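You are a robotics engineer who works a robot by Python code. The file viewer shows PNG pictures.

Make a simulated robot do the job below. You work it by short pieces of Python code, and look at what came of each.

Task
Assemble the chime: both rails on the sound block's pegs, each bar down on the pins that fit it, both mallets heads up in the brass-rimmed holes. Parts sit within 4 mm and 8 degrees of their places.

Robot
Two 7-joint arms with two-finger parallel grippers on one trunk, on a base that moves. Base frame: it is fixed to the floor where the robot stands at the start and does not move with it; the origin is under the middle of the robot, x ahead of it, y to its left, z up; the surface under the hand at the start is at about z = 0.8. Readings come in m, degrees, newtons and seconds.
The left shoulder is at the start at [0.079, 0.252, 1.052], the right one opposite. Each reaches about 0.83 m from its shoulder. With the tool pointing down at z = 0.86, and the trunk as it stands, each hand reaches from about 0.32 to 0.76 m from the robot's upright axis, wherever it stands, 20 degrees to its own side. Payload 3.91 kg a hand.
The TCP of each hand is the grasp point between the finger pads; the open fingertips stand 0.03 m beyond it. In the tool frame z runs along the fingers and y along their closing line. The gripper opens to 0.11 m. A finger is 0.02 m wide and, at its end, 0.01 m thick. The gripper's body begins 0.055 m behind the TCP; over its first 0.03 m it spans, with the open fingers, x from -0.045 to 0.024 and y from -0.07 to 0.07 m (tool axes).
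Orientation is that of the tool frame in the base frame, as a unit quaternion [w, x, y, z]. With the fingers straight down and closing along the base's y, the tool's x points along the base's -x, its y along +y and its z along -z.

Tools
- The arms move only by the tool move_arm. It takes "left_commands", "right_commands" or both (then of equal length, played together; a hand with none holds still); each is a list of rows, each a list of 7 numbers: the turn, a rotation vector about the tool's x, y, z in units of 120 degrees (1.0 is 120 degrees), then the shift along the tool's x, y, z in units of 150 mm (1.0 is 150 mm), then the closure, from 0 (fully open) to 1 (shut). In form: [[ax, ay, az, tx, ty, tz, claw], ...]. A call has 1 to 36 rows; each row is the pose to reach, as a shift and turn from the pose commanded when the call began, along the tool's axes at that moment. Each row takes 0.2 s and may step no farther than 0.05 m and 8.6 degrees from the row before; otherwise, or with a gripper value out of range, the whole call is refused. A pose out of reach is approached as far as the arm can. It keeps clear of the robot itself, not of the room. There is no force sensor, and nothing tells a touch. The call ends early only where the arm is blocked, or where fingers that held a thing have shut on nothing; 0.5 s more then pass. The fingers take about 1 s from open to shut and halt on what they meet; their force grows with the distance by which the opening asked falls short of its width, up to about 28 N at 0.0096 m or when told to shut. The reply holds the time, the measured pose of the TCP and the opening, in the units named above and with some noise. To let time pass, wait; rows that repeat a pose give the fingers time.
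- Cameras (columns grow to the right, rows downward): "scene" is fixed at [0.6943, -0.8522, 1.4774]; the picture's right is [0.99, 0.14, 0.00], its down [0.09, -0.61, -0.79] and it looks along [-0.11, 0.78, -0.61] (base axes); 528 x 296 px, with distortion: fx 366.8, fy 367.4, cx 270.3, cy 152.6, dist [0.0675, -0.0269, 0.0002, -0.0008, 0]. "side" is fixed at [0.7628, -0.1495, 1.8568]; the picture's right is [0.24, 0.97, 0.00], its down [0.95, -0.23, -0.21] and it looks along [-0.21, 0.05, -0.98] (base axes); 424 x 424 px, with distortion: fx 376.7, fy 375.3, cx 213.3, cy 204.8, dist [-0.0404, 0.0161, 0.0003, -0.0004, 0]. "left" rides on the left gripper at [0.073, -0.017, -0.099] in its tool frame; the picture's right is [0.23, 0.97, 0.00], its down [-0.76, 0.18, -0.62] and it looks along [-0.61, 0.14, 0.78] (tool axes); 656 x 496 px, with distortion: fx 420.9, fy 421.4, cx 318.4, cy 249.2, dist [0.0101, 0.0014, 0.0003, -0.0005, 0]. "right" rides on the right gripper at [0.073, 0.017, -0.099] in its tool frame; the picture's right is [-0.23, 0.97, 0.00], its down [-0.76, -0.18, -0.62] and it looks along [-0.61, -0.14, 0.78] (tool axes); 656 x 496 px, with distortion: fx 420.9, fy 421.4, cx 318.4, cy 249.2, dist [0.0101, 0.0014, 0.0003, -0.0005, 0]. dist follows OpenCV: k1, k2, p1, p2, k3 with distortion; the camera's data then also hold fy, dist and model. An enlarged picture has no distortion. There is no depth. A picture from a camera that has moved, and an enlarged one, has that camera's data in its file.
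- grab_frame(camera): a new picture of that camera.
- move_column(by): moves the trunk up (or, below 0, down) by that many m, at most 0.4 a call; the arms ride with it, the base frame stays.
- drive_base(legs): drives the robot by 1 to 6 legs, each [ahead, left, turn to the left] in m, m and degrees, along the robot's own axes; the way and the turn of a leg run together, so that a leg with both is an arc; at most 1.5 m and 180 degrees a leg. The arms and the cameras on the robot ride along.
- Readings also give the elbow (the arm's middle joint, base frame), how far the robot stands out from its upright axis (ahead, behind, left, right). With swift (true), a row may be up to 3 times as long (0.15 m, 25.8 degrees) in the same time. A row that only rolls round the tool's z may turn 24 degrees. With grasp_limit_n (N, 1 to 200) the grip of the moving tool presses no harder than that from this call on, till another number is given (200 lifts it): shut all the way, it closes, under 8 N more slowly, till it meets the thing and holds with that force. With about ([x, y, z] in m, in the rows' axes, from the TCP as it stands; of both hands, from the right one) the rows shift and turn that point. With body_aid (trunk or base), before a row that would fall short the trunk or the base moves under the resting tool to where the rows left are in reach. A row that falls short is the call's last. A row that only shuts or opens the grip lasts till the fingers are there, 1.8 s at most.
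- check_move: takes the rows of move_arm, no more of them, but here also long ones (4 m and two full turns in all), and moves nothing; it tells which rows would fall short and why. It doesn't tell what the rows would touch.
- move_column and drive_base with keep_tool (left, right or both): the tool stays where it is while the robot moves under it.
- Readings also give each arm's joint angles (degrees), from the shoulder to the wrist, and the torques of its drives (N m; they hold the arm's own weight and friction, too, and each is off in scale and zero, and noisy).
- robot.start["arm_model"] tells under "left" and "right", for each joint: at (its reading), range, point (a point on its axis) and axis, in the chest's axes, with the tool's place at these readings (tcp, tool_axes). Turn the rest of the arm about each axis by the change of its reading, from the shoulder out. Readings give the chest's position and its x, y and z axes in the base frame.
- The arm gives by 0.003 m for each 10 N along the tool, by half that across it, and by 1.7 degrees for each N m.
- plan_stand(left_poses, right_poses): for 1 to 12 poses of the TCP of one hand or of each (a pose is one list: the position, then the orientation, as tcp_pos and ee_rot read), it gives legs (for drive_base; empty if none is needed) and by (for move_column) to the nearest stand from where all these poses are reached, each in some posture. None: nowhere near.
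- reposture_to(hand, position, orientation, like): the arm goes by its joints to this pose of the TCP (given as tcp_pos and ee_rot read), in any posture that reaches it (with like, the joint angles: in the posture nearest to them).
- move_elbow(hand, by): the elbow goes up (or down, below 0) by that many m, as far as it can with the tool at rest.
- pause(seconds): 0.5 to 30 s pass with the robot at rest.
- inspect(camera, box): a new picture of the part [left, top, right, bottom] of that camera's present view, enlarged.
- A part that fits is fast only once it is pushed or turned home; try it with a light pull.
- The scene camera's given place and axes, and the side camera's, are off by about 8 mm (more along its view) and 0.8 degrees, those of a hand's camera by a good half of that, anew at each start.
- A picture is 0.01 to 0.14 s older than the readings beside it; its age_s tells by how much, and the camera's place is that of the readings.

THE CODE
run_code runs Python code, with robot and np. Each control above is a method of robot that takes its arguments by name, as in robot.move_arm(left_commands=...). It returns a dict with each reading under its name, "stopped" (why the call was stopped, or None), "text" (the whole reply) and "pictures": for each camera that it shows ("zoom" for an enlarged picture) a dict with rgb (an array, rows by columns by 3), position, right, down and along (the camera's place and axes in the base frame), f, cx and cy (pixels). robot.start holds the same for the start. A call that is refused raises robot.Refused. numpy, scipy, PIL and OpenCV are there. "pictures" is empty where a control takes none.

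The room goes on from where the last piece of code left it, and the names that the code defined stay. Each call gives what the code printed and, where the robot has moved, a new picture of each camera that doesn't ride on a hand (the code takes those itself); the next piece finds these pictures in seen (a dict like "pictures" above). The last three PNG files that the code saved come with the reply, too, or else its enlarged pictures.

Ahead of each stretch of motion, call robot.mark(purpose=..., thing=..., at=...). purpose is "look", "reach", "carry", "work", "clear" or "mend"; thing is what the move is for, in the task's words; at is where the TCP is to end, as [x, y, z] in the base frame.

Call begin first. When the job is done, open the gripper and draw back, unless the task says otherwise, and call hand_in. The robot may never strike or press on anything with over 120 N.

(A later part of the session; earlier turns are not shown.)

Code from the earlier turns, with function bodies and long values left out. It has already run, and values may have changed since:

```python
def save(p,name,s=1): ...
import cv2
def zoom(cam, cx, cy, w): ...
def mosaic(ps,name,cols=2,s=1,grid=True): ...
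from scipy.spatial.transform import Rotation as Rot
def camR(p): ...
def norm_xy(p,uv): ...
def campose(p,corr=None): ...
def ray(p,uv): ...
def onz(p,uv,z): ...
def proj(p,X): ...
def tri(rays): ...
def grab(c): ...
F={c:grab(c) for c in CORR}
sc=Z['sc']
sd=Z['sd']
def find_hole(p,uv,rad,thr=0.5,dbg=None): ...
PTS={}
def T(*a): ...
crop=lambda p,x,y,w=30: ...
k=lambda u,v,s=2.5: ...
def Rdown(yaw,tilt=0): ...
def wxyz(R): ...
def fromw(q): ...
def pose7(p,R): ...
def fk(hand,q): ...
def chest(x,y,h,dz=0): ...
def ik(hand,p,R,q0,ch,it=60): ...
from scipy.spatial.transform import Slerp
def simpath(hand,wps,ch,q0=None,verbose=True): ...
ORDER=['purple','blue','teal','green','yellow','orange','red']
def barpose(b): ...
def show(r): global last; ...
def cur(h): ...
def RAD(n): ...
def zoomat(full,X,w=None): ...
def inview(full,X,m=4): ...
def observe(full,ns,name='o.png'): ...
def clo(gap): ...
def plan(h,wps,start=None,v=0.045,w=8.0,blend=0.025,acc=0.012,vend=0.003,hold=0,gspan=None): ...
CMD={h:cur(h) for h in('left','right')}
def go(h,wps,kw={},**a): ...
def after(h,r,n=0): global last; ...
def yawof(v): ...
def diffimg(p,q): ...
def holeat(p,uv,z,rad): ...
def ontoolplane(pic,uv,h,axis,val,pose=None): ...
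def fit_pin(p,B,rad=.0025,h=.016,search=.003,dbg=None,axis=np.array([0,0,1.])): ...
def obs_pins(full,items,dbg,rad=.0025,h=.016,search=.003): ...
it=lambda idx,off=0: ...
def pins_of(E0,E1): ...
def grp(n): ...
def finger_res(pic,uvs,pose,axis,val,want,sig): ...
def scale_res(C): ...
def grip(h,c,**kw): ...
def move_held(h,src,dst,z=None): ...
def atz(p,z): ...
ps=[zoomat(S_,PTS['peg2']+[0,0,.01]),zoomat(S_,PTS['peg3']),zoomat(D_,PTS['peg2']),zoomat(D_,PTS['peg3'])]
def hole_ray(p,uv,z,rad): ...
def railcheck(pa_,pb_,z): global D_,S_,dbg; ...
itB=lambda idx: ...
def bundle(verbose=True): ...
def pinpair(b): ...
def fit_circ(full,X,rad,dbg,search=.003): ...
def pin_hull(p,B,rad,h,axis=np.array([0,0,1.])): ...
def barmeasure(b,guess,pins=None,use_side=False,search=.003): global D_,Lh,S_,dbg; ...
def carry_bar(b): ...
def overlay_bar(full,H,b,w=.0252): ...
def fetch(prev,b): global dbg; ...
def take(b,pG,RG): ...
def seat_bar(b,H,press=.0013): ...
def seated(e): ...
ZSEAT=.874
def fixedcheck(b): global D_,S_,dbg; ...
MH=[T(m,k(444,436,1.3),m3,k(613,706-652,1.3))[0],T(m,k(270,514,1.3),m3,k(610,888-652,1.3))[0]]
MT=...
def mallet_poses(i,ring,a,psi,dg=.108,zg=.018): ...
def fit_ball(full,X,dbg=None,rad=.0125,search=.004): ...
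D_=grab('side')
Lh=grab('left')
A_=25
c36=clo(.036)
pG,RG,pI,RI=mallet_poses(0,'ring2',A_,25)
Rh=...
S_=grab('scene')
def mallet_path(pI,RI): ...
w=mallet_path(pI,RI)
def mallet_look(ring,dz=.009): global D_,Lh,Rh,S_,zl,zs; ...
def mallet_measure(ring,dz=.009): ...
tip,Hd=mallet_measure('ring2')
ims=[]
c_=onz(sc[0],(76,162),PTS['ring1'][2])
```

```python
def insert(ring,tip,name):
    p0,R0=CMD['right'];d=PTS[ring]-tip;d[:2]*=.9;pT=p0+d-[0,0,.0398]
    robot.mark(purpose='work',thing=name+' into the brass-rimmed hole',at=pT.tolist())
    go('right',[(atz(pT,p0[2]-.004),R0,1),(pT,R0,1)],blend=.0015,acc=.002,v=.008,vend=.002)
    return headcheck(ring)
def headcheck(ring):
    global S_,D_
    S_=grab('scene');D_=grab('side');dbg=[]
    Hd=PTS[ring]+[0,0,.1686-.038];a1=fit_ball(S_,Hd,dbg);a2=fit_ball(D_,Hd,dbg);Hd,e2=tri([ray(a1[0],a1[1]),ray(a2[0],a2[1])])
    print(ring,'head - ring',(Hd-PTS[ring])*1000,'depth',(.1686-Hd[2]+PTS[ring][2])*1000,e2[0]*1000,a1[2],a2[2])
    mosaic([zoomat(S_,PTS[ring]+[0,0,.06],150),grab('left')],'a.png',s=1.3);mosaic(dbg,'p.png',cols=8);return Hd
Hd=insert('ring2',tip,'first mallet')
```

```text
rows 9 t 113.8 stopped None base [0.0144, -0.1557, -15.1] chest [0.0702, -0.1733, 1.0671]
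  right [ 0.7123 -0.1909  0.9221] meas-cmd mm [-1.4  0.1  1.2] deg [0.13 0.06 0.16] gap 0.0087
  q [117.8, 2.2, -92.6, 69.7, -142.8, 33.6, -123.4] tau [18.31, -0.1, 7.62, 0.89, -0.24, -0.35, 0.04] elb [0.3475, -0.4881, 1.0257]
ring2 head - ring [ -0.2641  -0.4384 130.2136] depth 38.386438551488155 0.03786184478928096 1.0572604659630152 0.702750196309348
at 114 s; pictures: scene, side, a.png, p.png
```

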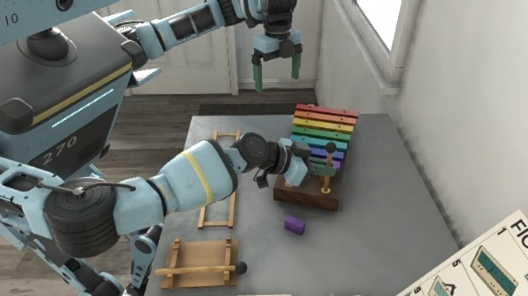

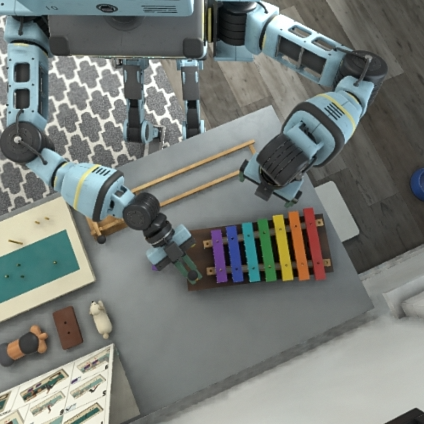

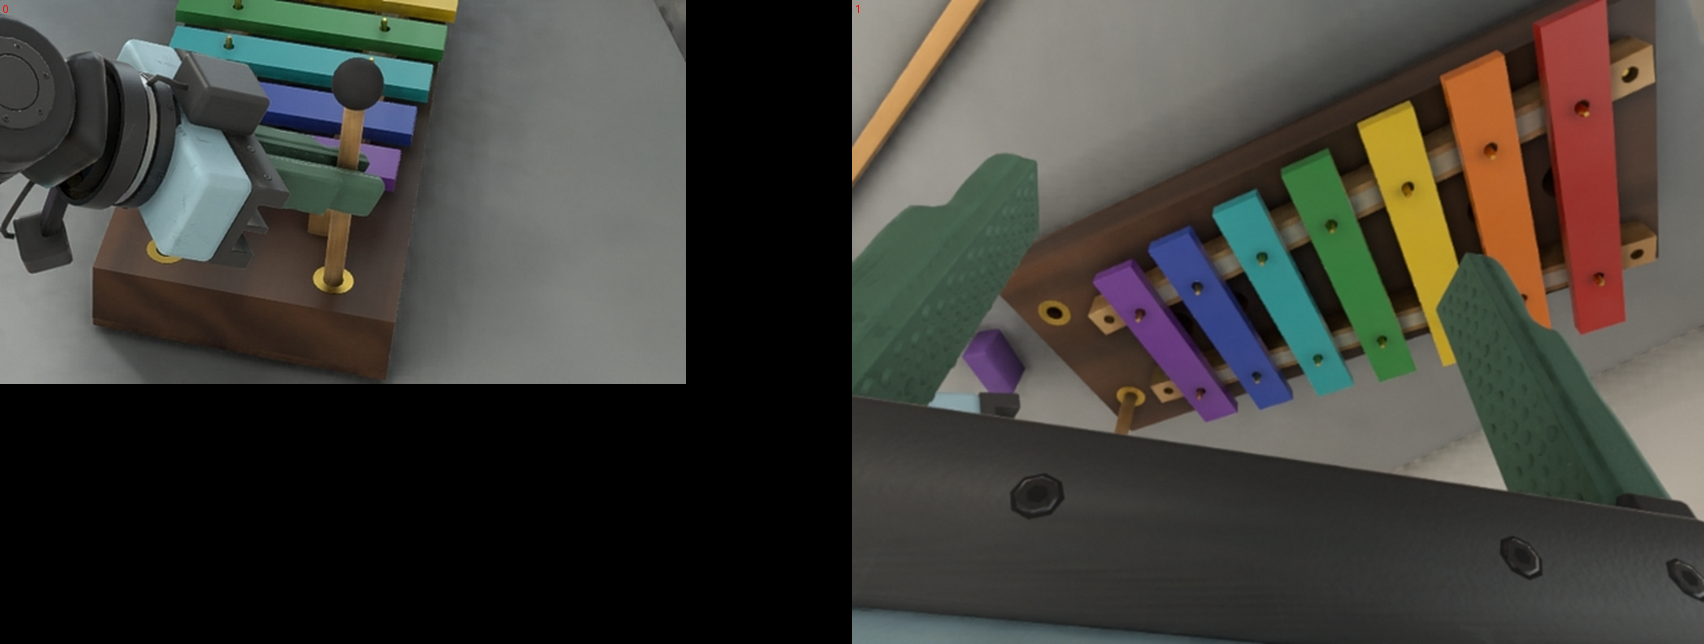

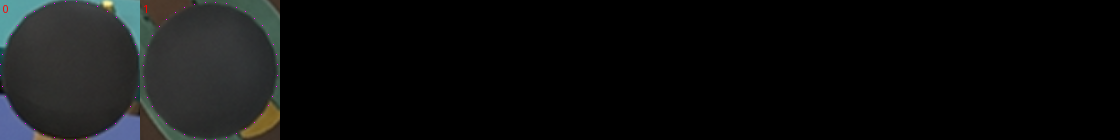

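```python
p0,R0=CMD['right'];pb_=p0-R0.apply([0,0,.055])
pG,RG,pI,RI=mallet_poses(1,'ring1',A_,25);pG=pG+[0,-.001,0];RG=Rot.from_euler('z',-.25,degrees=True)*RG
Rm=Slerp([0,1],Rot.concatenate([R0,RG]))
w=[(pb_,R0,c36),(pG+[.015,.02,.085],Rm(.93),c36),(pG+[0,0,.05],RG,c36),(pG+[0,0,.03],RG,c36)]
t=robot.check_move(right_commands=plan('right',w+[(pG,RG,c36)],start=CMD['right']))['text'];print(t)
if 'every row' in t:
    robot.mark(purpose='clear',thing='first mallet',at=pb_.tolist())
    grip('right',c36)
    robot.mark(purpose='reach',thing='second mallet',at=pG.tolist())
    go('right',w,blend=.02,acc=.01,v=.042)
    Rh=grab('right');S_=grab('scene')
    im=Rh['rgb'].copy()
    for s in np.linspace(0,1,18):
        q=proj(Rh,MT[1]+(MH[1]-MT[1])*s);cv2.circle(im,(int(round(q[0])),int(round(q[1]))),2,(255,0,255),-1)
    headcheck('ring2')
    mosaic([im,zoomat(S_,pG,150)],'b.png',s=1.2)
```

```text
every row is in reach
rows 1 t 114.6 stopped None base [0.0144, -0.1557, -15.1] chest [0.0705, -0.1733, 1.067]
  right [ 0.7115 -0.1905  0.9205] meas-cmd mm [-2.2  0.5 -0.4] deg [ 0.05 -0.06  0.09] gap 0.0353
  q [117.5, 2.3, -92.6, 69.8, -143.3, 33.5, -123.2] tau [21.0, -0.98, 8.41, 0.48, -0.47, -0.49, -0.01] elb [0.3491, -0.4884, 1.0259]
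rows 18 t 118.7 stopped None base [0.0144, -0.1557, -15.1] chest [0.0701, -0.1724, 1.0675]
  right [ 0.5143 -0.4236  0.8715] meas-cmd mm [-0.6 -0.5 -0.4] deg [-0.11 -0.18  0.14] gap 0.0353
  q [127.1, 14.7, -100.5, 65.7, -72.1, 106.1, -155.1] tau [21.2, -0.6, 7.12, -0.45, 0.13, 0.32, -0.01] elb [0.3241, -0.5579, 1.0777]
ring2 head - ring [ -2.6909   4.0954 130.255 ] depth 38.345038597720425 0.05591242924173688 0.9968920370105903 0.6959138395898196
at 119 s; pictures: scene, side, a.png, p.png, b.png
```

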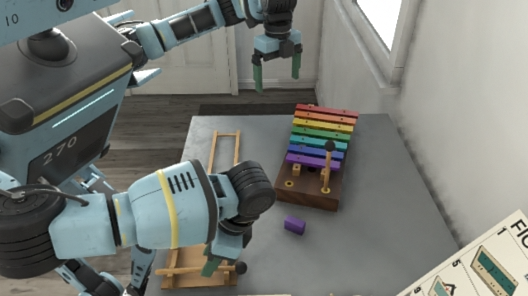

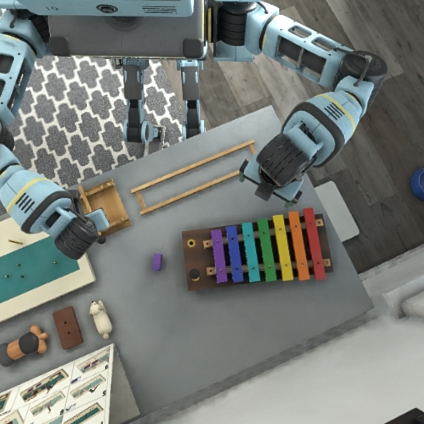

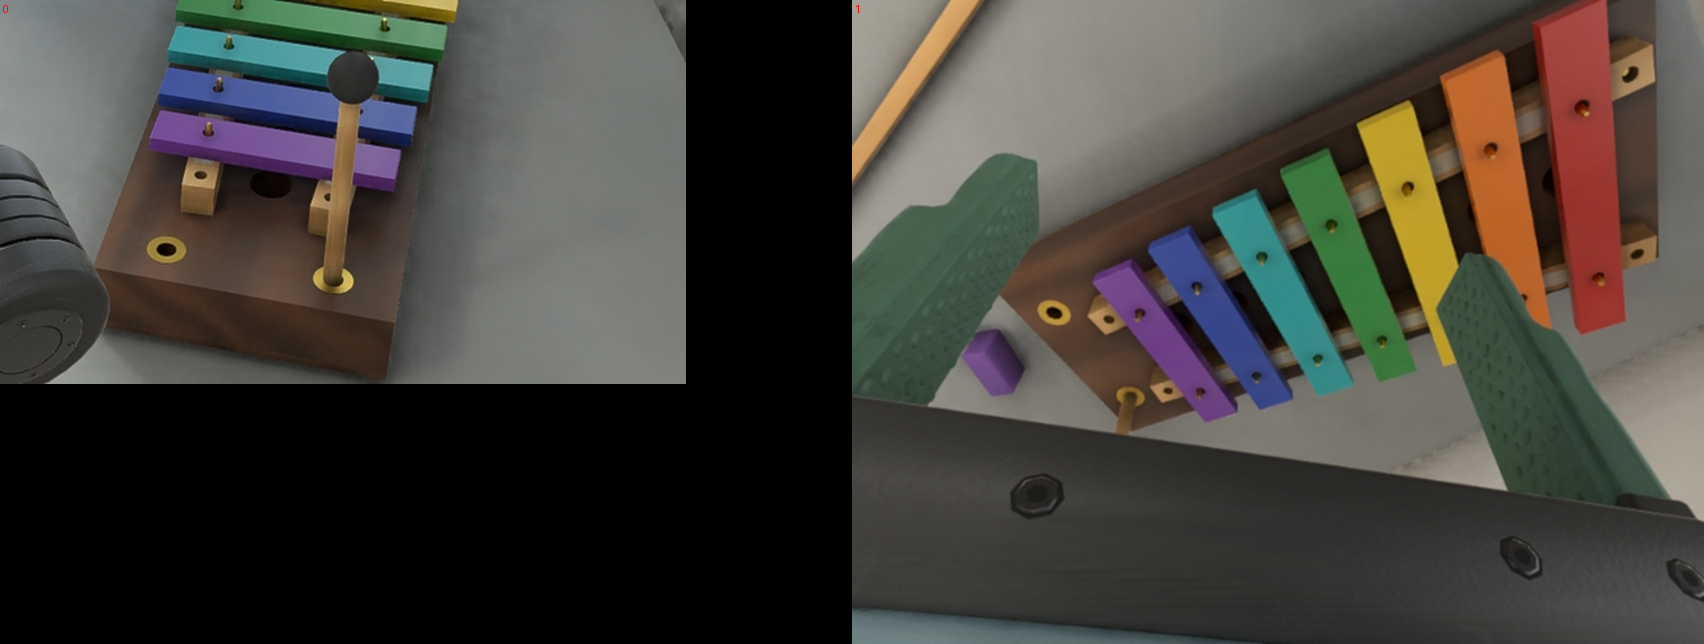

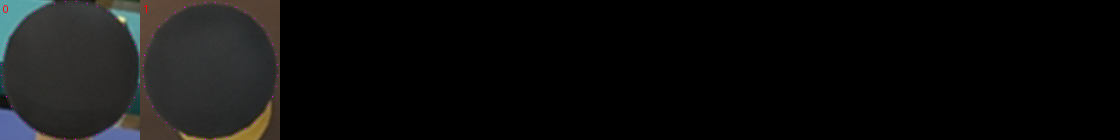

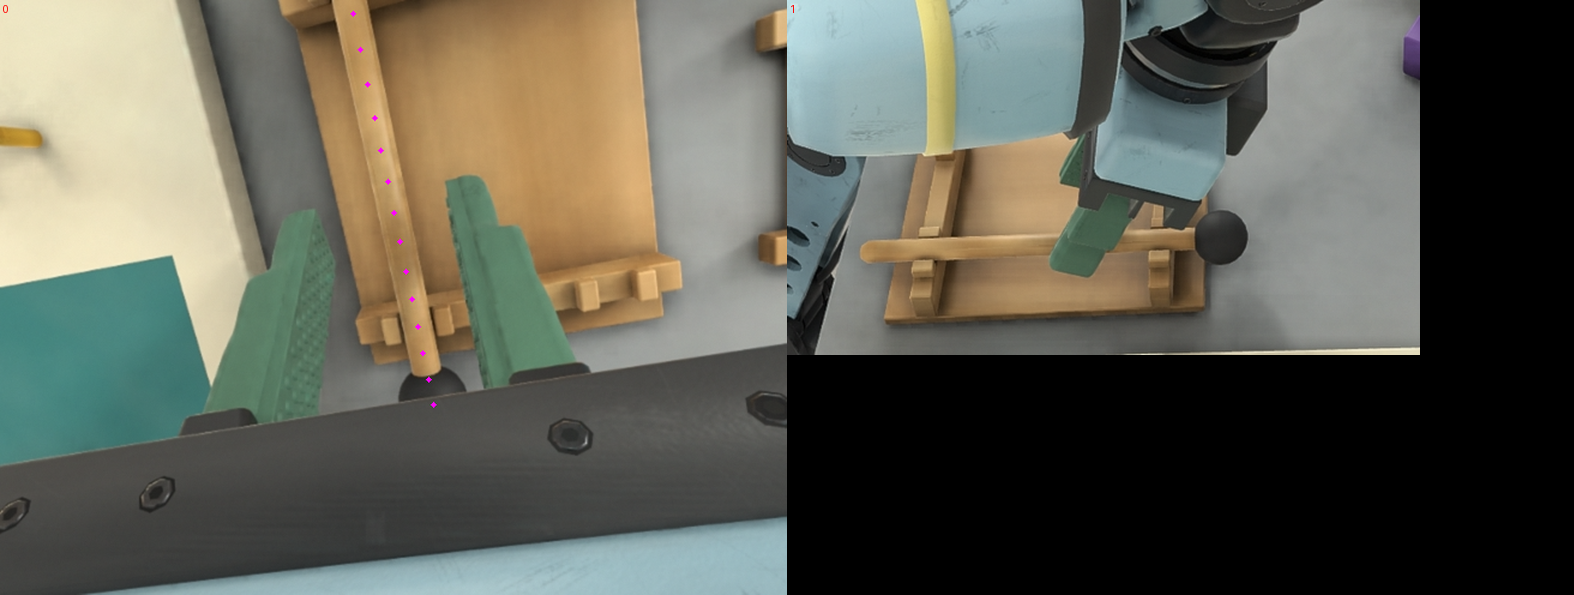

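```python
go('right',[(pG,RG,c36)],acc=.008)
r=grip('right',1.0);assert .007<r['right_finger_gap']<.011
pI2=pI+[.0015,-.001,0];w=mallet_path(pI2,RI)
t=robot.check_move(right_commands=plan('right',w+[(pI2-[0,0,.04],RI,1)],start=CMD['right']))['text'];print(t)
if 'every row' in t:
    robot.mark(purpose='carry',thing='second mallet',at=(pI2-[0,0,.039]).tolist())
    go('right',w,blend=.025,acc=.009,v=.04,w=7.5)
    mallet_look('ring1');tip,Hd=mallet_measure('ring1')
```

```text
rows 4 t 119.8 stopped None base [0.0144, -0.1557, -15.1] chest [0.0702, -0.1724, 1.0675]
  right [ 0.5128 -0.4243  0.8434] meas-cmd mm [-2.1 -1.2  1.5] deg [-0.11 -0.18  0.14] gap 0.0353
  q [124.4, 14.4, -101.3, 65.2, -73.9, 103.7, -155.5] tau [21.55, -0.41, 7.39, -0.68, 0.1, 0.34, -0.03] elb [0.3267, -0.5577, 1.0593]
rows 1 t 120.6 stopped None base [0.0144, -0.1557, -15.1] chest [0.0701, -0.1724, 1.0675]
  right [ 0.5128 -0.4244  0.8434] meas-cmd mm [-2.1 -1.3  1.5] deg [-0.11 -0.18  0.14] gap 0.0087
  q [124.4, 14.4, -101.3, 65.2, -73.9, 103.7, -155.5] tau [21.15, -0.04, 7.22, -0.82, 0.17, 0.46, -0.01] elb [0.3267, -0.5577, 1.0593]
every row is in reach
rows 18 t 124.6 stopped None base [0.0144, -0.1557, -15.1] chest [0.0715, -0.1724, 1.0674]
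  right [ 0.6226 -0.1804  0.9703] meas-cmd mm [-1.5  0.5  0.7] deg [-0.01  0.09 -0.07] gap 0.0087
  q [124.6, 10.0, -93.4, 95.5, -147.3, 48.8, -109.0] tau [18.64, -0.46, 9.55, 0.01, -0.7, -0.16, 0.0] elb [0.3368, -0.5337, 1.0657]
scene ring off [-0.153   0.5308  0.    ] 2.2670031321197275
 tip score 0.8919523940662326
left ring off [-0.5928 -0.9861  0.    ] 1.3648047095198326
 tip score 0.4925583202675103
tip - ring [-0.8655 -0.6139  9.1732] 0.040343758523851 head - ring [ -0.3265  -0.8023 177.7355] 0.03937654381243696 len 0.1685632290449394
at 125 s; pictures: scene, side, a.png, p.png
```

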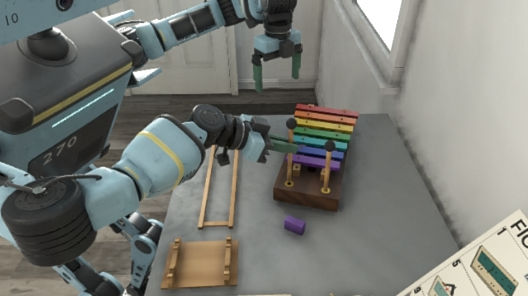

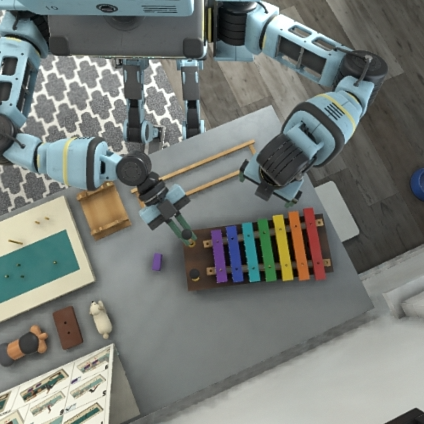

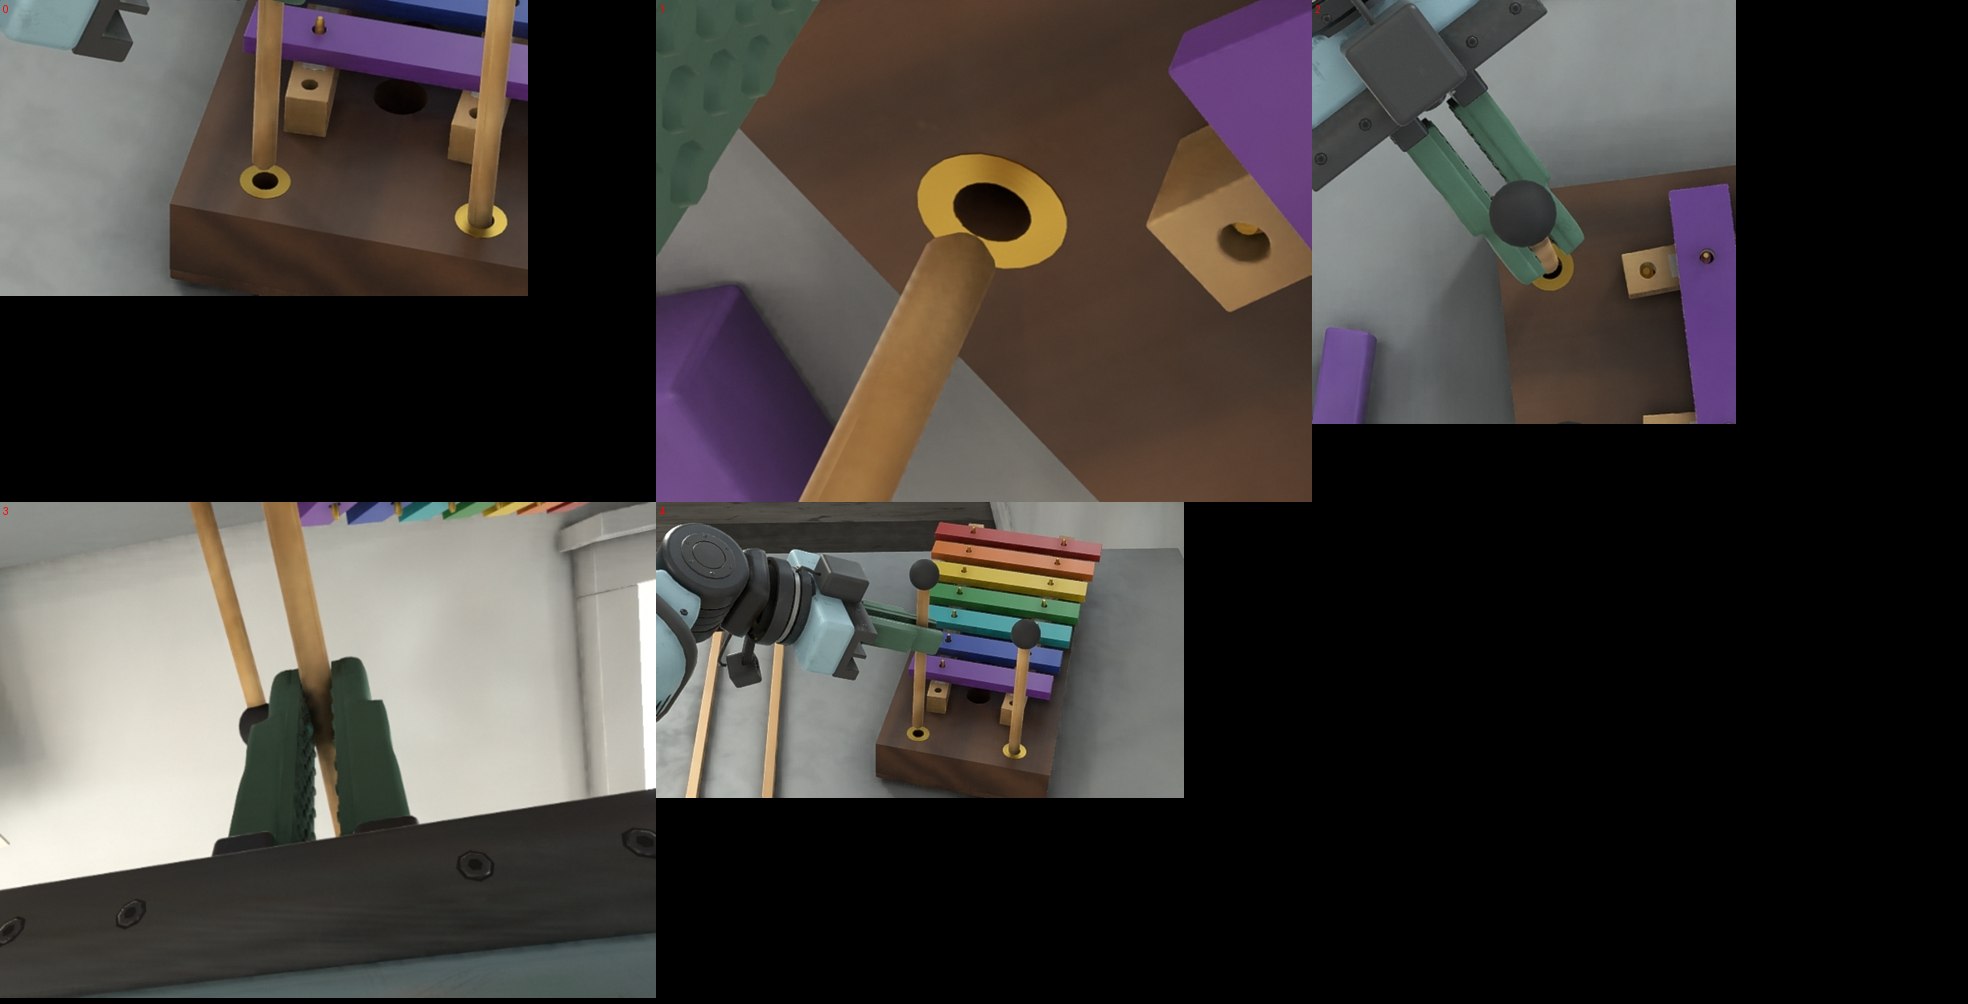

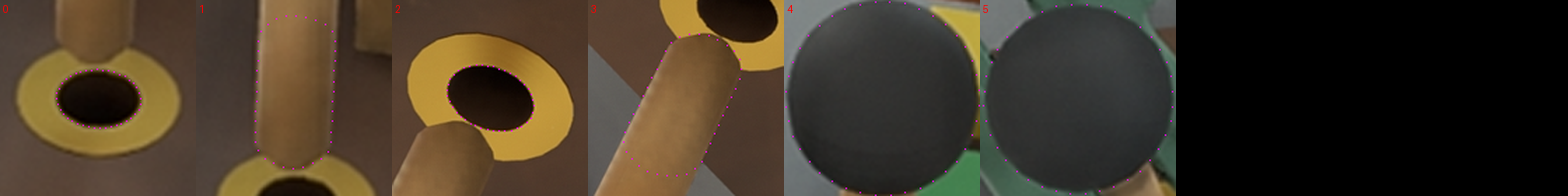

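```python
Hd=insert('ring1',tip,'second mallet')
```

```text
rows 9 t 126.6 stopped None base [0.0144, -0.1557, -15.1] chest [0.0712, -0.1724, 1.0674]
  right [ 0.6231 -0.1796  0.9228] meas-cmd mm [-1.8  0.8  2.1] deg [-0.01  0.09 -0.07] gap 0.0087
  q [119.0, 9.6, -95.1, 94.5, -154.7, 47.5, -106.6] tau [16.66, 0.07, 7.9, 0.35, -0.4, -0.24, 0.06] elb [0.3352, -0.5316, 1.0315]
ring1 head - ring [  0.0365  -0.2404 130.3034] depth 38.29660324202444 0.11519275927942771 0.8803349744517511 0.7081576865141551
at 127 s; pictures: scene, side, a.png, p.png
```

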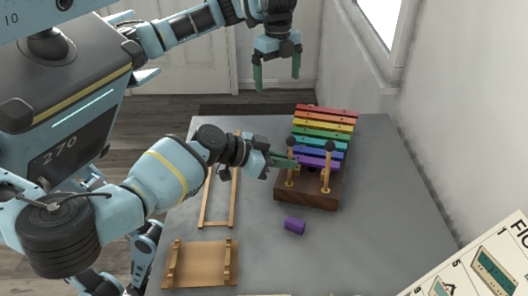

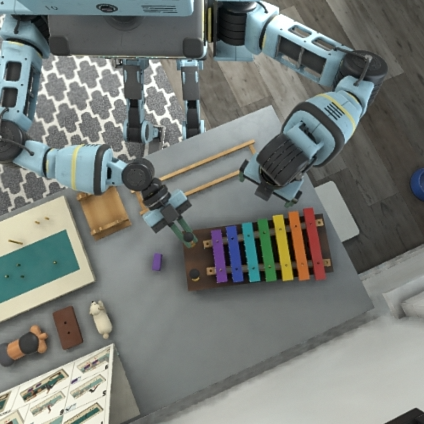

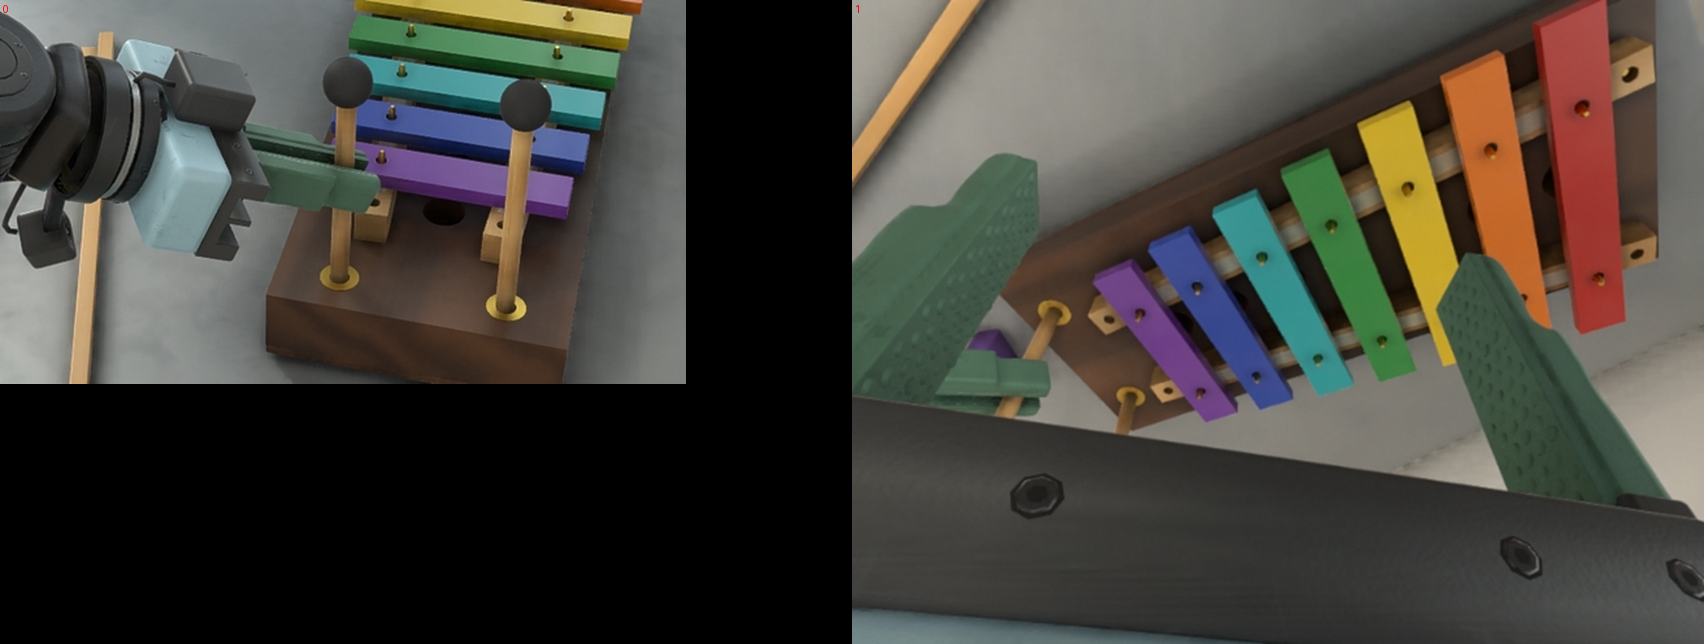

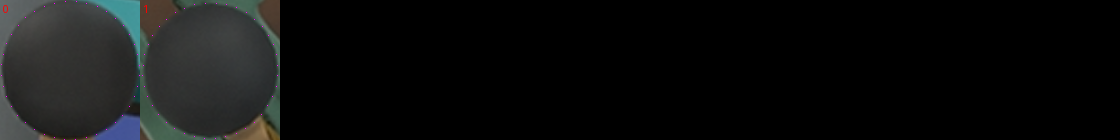

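```python
p0,R0=CMD['right'];pb_=p0-R0.apply([0,0,.055]);pE=np.array([.49,-.29,1.0])
w=[(pb_,R0,clo(.06)),(pE,Rdown(18,35),0.0)]
t=robot.check_move(right_commands=plan('right',w,start=CMD['right']))['text'];print(t)
assert 'every row' in t
robot.mark(purpose='clear',thing='second mallet',at=pE.tolist())
grip('right',c36);go('right',w,blend=.02,acc=.01)
headcheck('ring1');headcheck('ring2');dbg=[]
for b in ORDER:
    for q in pinpair(b):
        X=atz(q,ZSEAT);o1=fit_circ(S_,X,.00315,dbg);o2=fit_circ(D_,X,.00315,dbg)
        P,e=tri([ray(o1['p'],o1['uv']),ray(o2['p'],o2['uv'])]);print(b,((P-X)*1000).round(1),'side only',((o2['B']-X)[:2]*1000).round(1),round(o1['s'],2),round(o2['s'],2))
for n in('peg0','peg1','peg2','peg3'):
    X=atz(PTS[n],.8648);o2=fit_circ(D_,X,.0036,dbg);print(n,((o2['B']-X)*1000).round(1))
mosaic([zoom('scene',318,158,210),zoom('side',258,252,165)],'a.png',s=1.7)
mosaic([F['side'],D_],'b.png',s=1.8);mosaic(dbg,'p.png',cols=8)
```

```text
every row is in reach
rows 1 t 127.4 stopped None base [0.0144, -0.1557, -15.1] chest [0.0714, -0.1724, 1.0674]
  right [ 0.6244 -0.1801  0.9209] meas-cmd mm [-0.5  0.3  0.2] deg [ 0.11 -0.04 -0.01] gap 0.0354
  q [118.8, 9.5, -95.1, 94.3, -155.0, 47.4, -106.5] tau [18.41, -0.51, 9.29, 0.68, -0.72, -0.21, 0.02] elb [0.3351, -0.5281, 1.0327]
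rows 10 t 129.7 stopped None base [0.0144, -0.1557, -15.1] chest [0.0705, -0.1718, 1.0662]
  right [ 0.489  -0.2905  0.9997] meas-cmd mm [-1.  -0.5 -0.3] deg [0.23 0.   0.42] gap 0.1083
  q [139.3, 26.5, -89.8, 116.5, -103.5, 71.7, -118.3] tau [16.39, -0.44, 8.42, -2.16, -0.42, -0.2, -0.08] elb [0.2756, -0.6163, 1.1425]
ring1 head - ring [ -2.7733   3.9984 130.1141] depth 38.4859128400008 0.08193980936328503 0.8468437937345741 0.7318646979725655
ring2 head - ring [ -2.8171   4.0785 130.2596] depth 38.34042946899419 0.08506400492136393 0.9876192669685757 0.6754664239287882
purple [ 0.1  0.4 -0.1] side only [0.2 0.4] 1.42 1.3
purple [-0.3  0.2 -0.8] side only [0.5 0.1] 0.38 1.78
blue [ 0.1 -0.7 -0.2] side only [ 0.5 -0.7] 1.42 1.36
blue [-0.1 -0.8  2.9] side only [ 0.4 -0.6] 0.91 1.7
teal [0.2 0.1 0. ] side only [0.2 0.1] 1.56 1.41
teal [-0.1 -0.9  4.9] side only [ 0.7 -0.4] 0.71 1.57
green [ 0.4 -0.2  0. ] side only [ 0.5 -0.2] 1.46 1.23
green [ 0.7 -0.7  0.6] side only [ 0.6 -0.5] 1.68 1.34
yellow [-0.4  1.3 -0.2] side only [-0.5  1.3] 1.68 1.54
yellow [ 0.2  1.2 -0.2] side only [0.2 1.2] 1.79 1.55
orange [-0.5  1.4 -0.3] side only [-0.4  1.3] 1.63 1.36
orange [ 0.3  1.3 -0.2] side only [0.3 1.2] 1.71 1.33
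red [-0.2  1.2 -0.4] side only [-0.2  1.1] 1.53 1.16
red [ 0.4  1.  -0.1] side only [0.3 0.9] 1.74 1.24
peg0 [0.1 0.6 0. ]
peg1 [0.5 0.5 0. ]
peg2 [-0.5  0.2  0. ]
peg3 [-0.5  0.5  0. ]
at 130 s; pictures: scene, side, a.png, b.png, p.png
```

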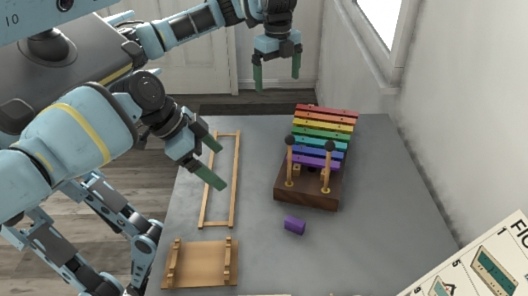

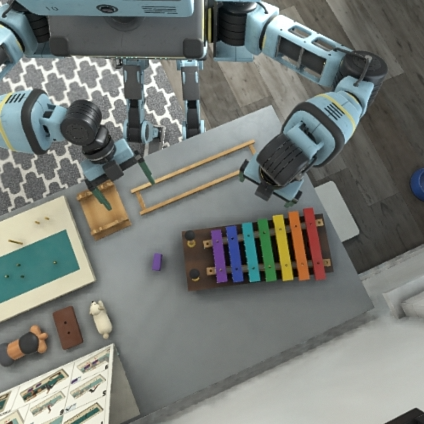

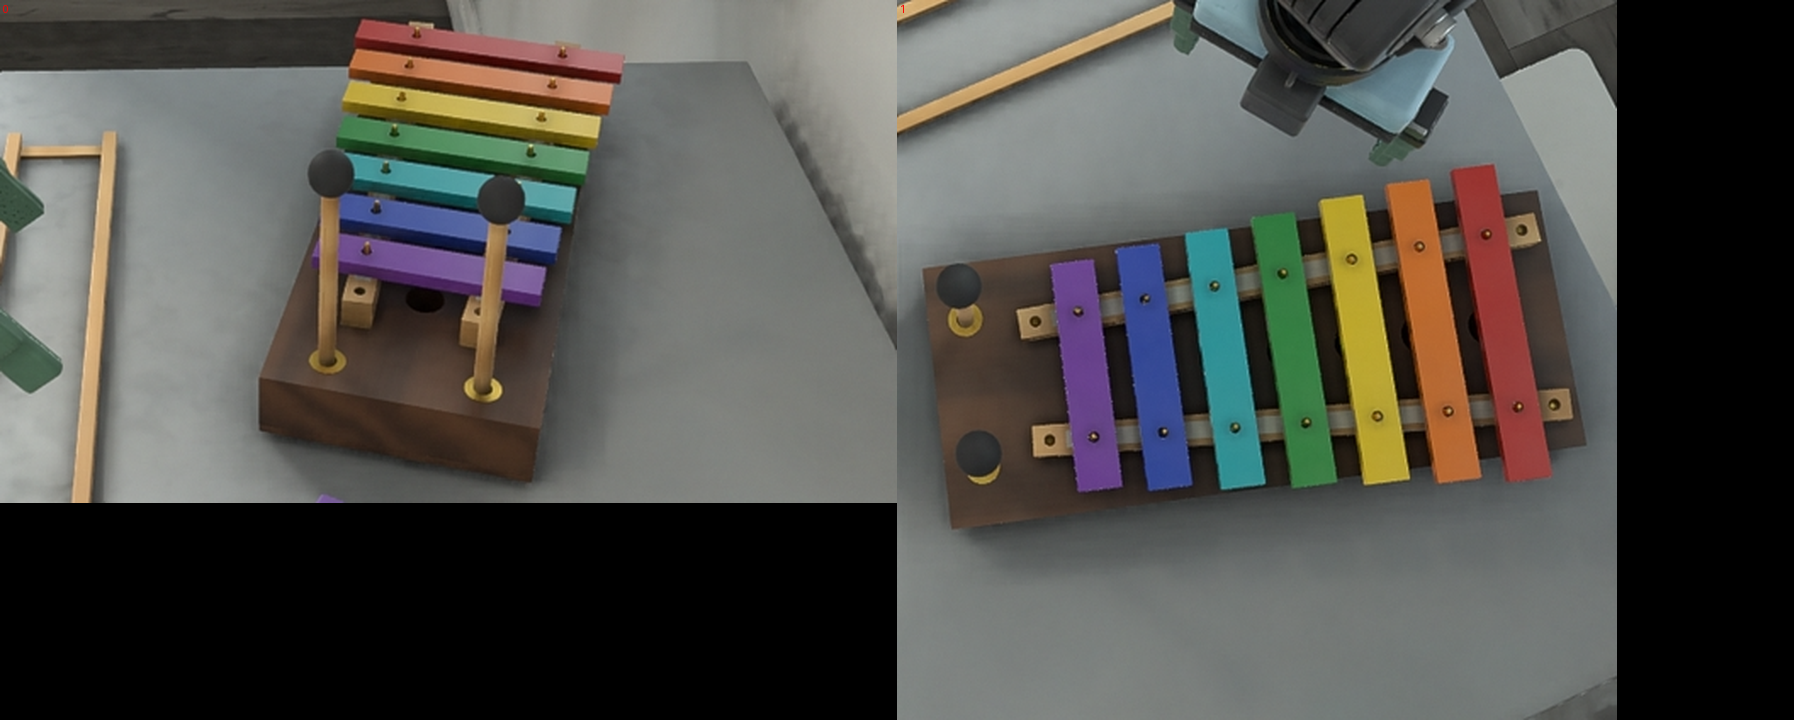

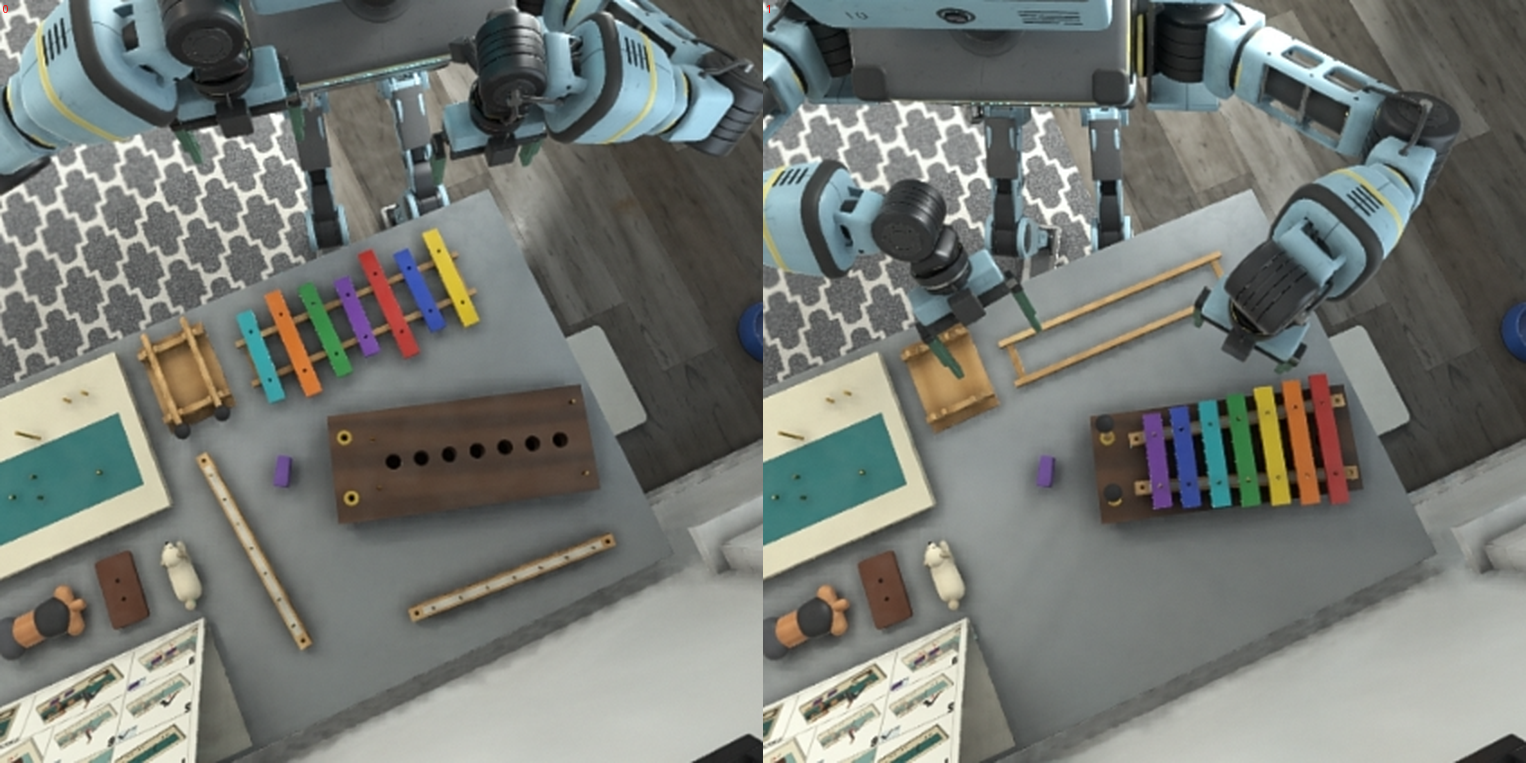

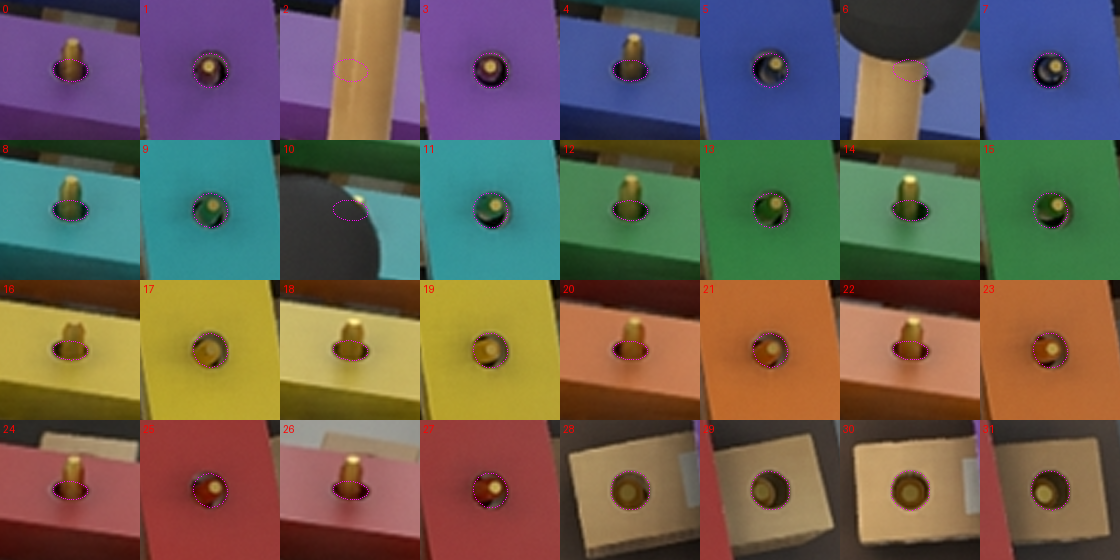

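Request:
hand_in()

```text
Handed in.
```

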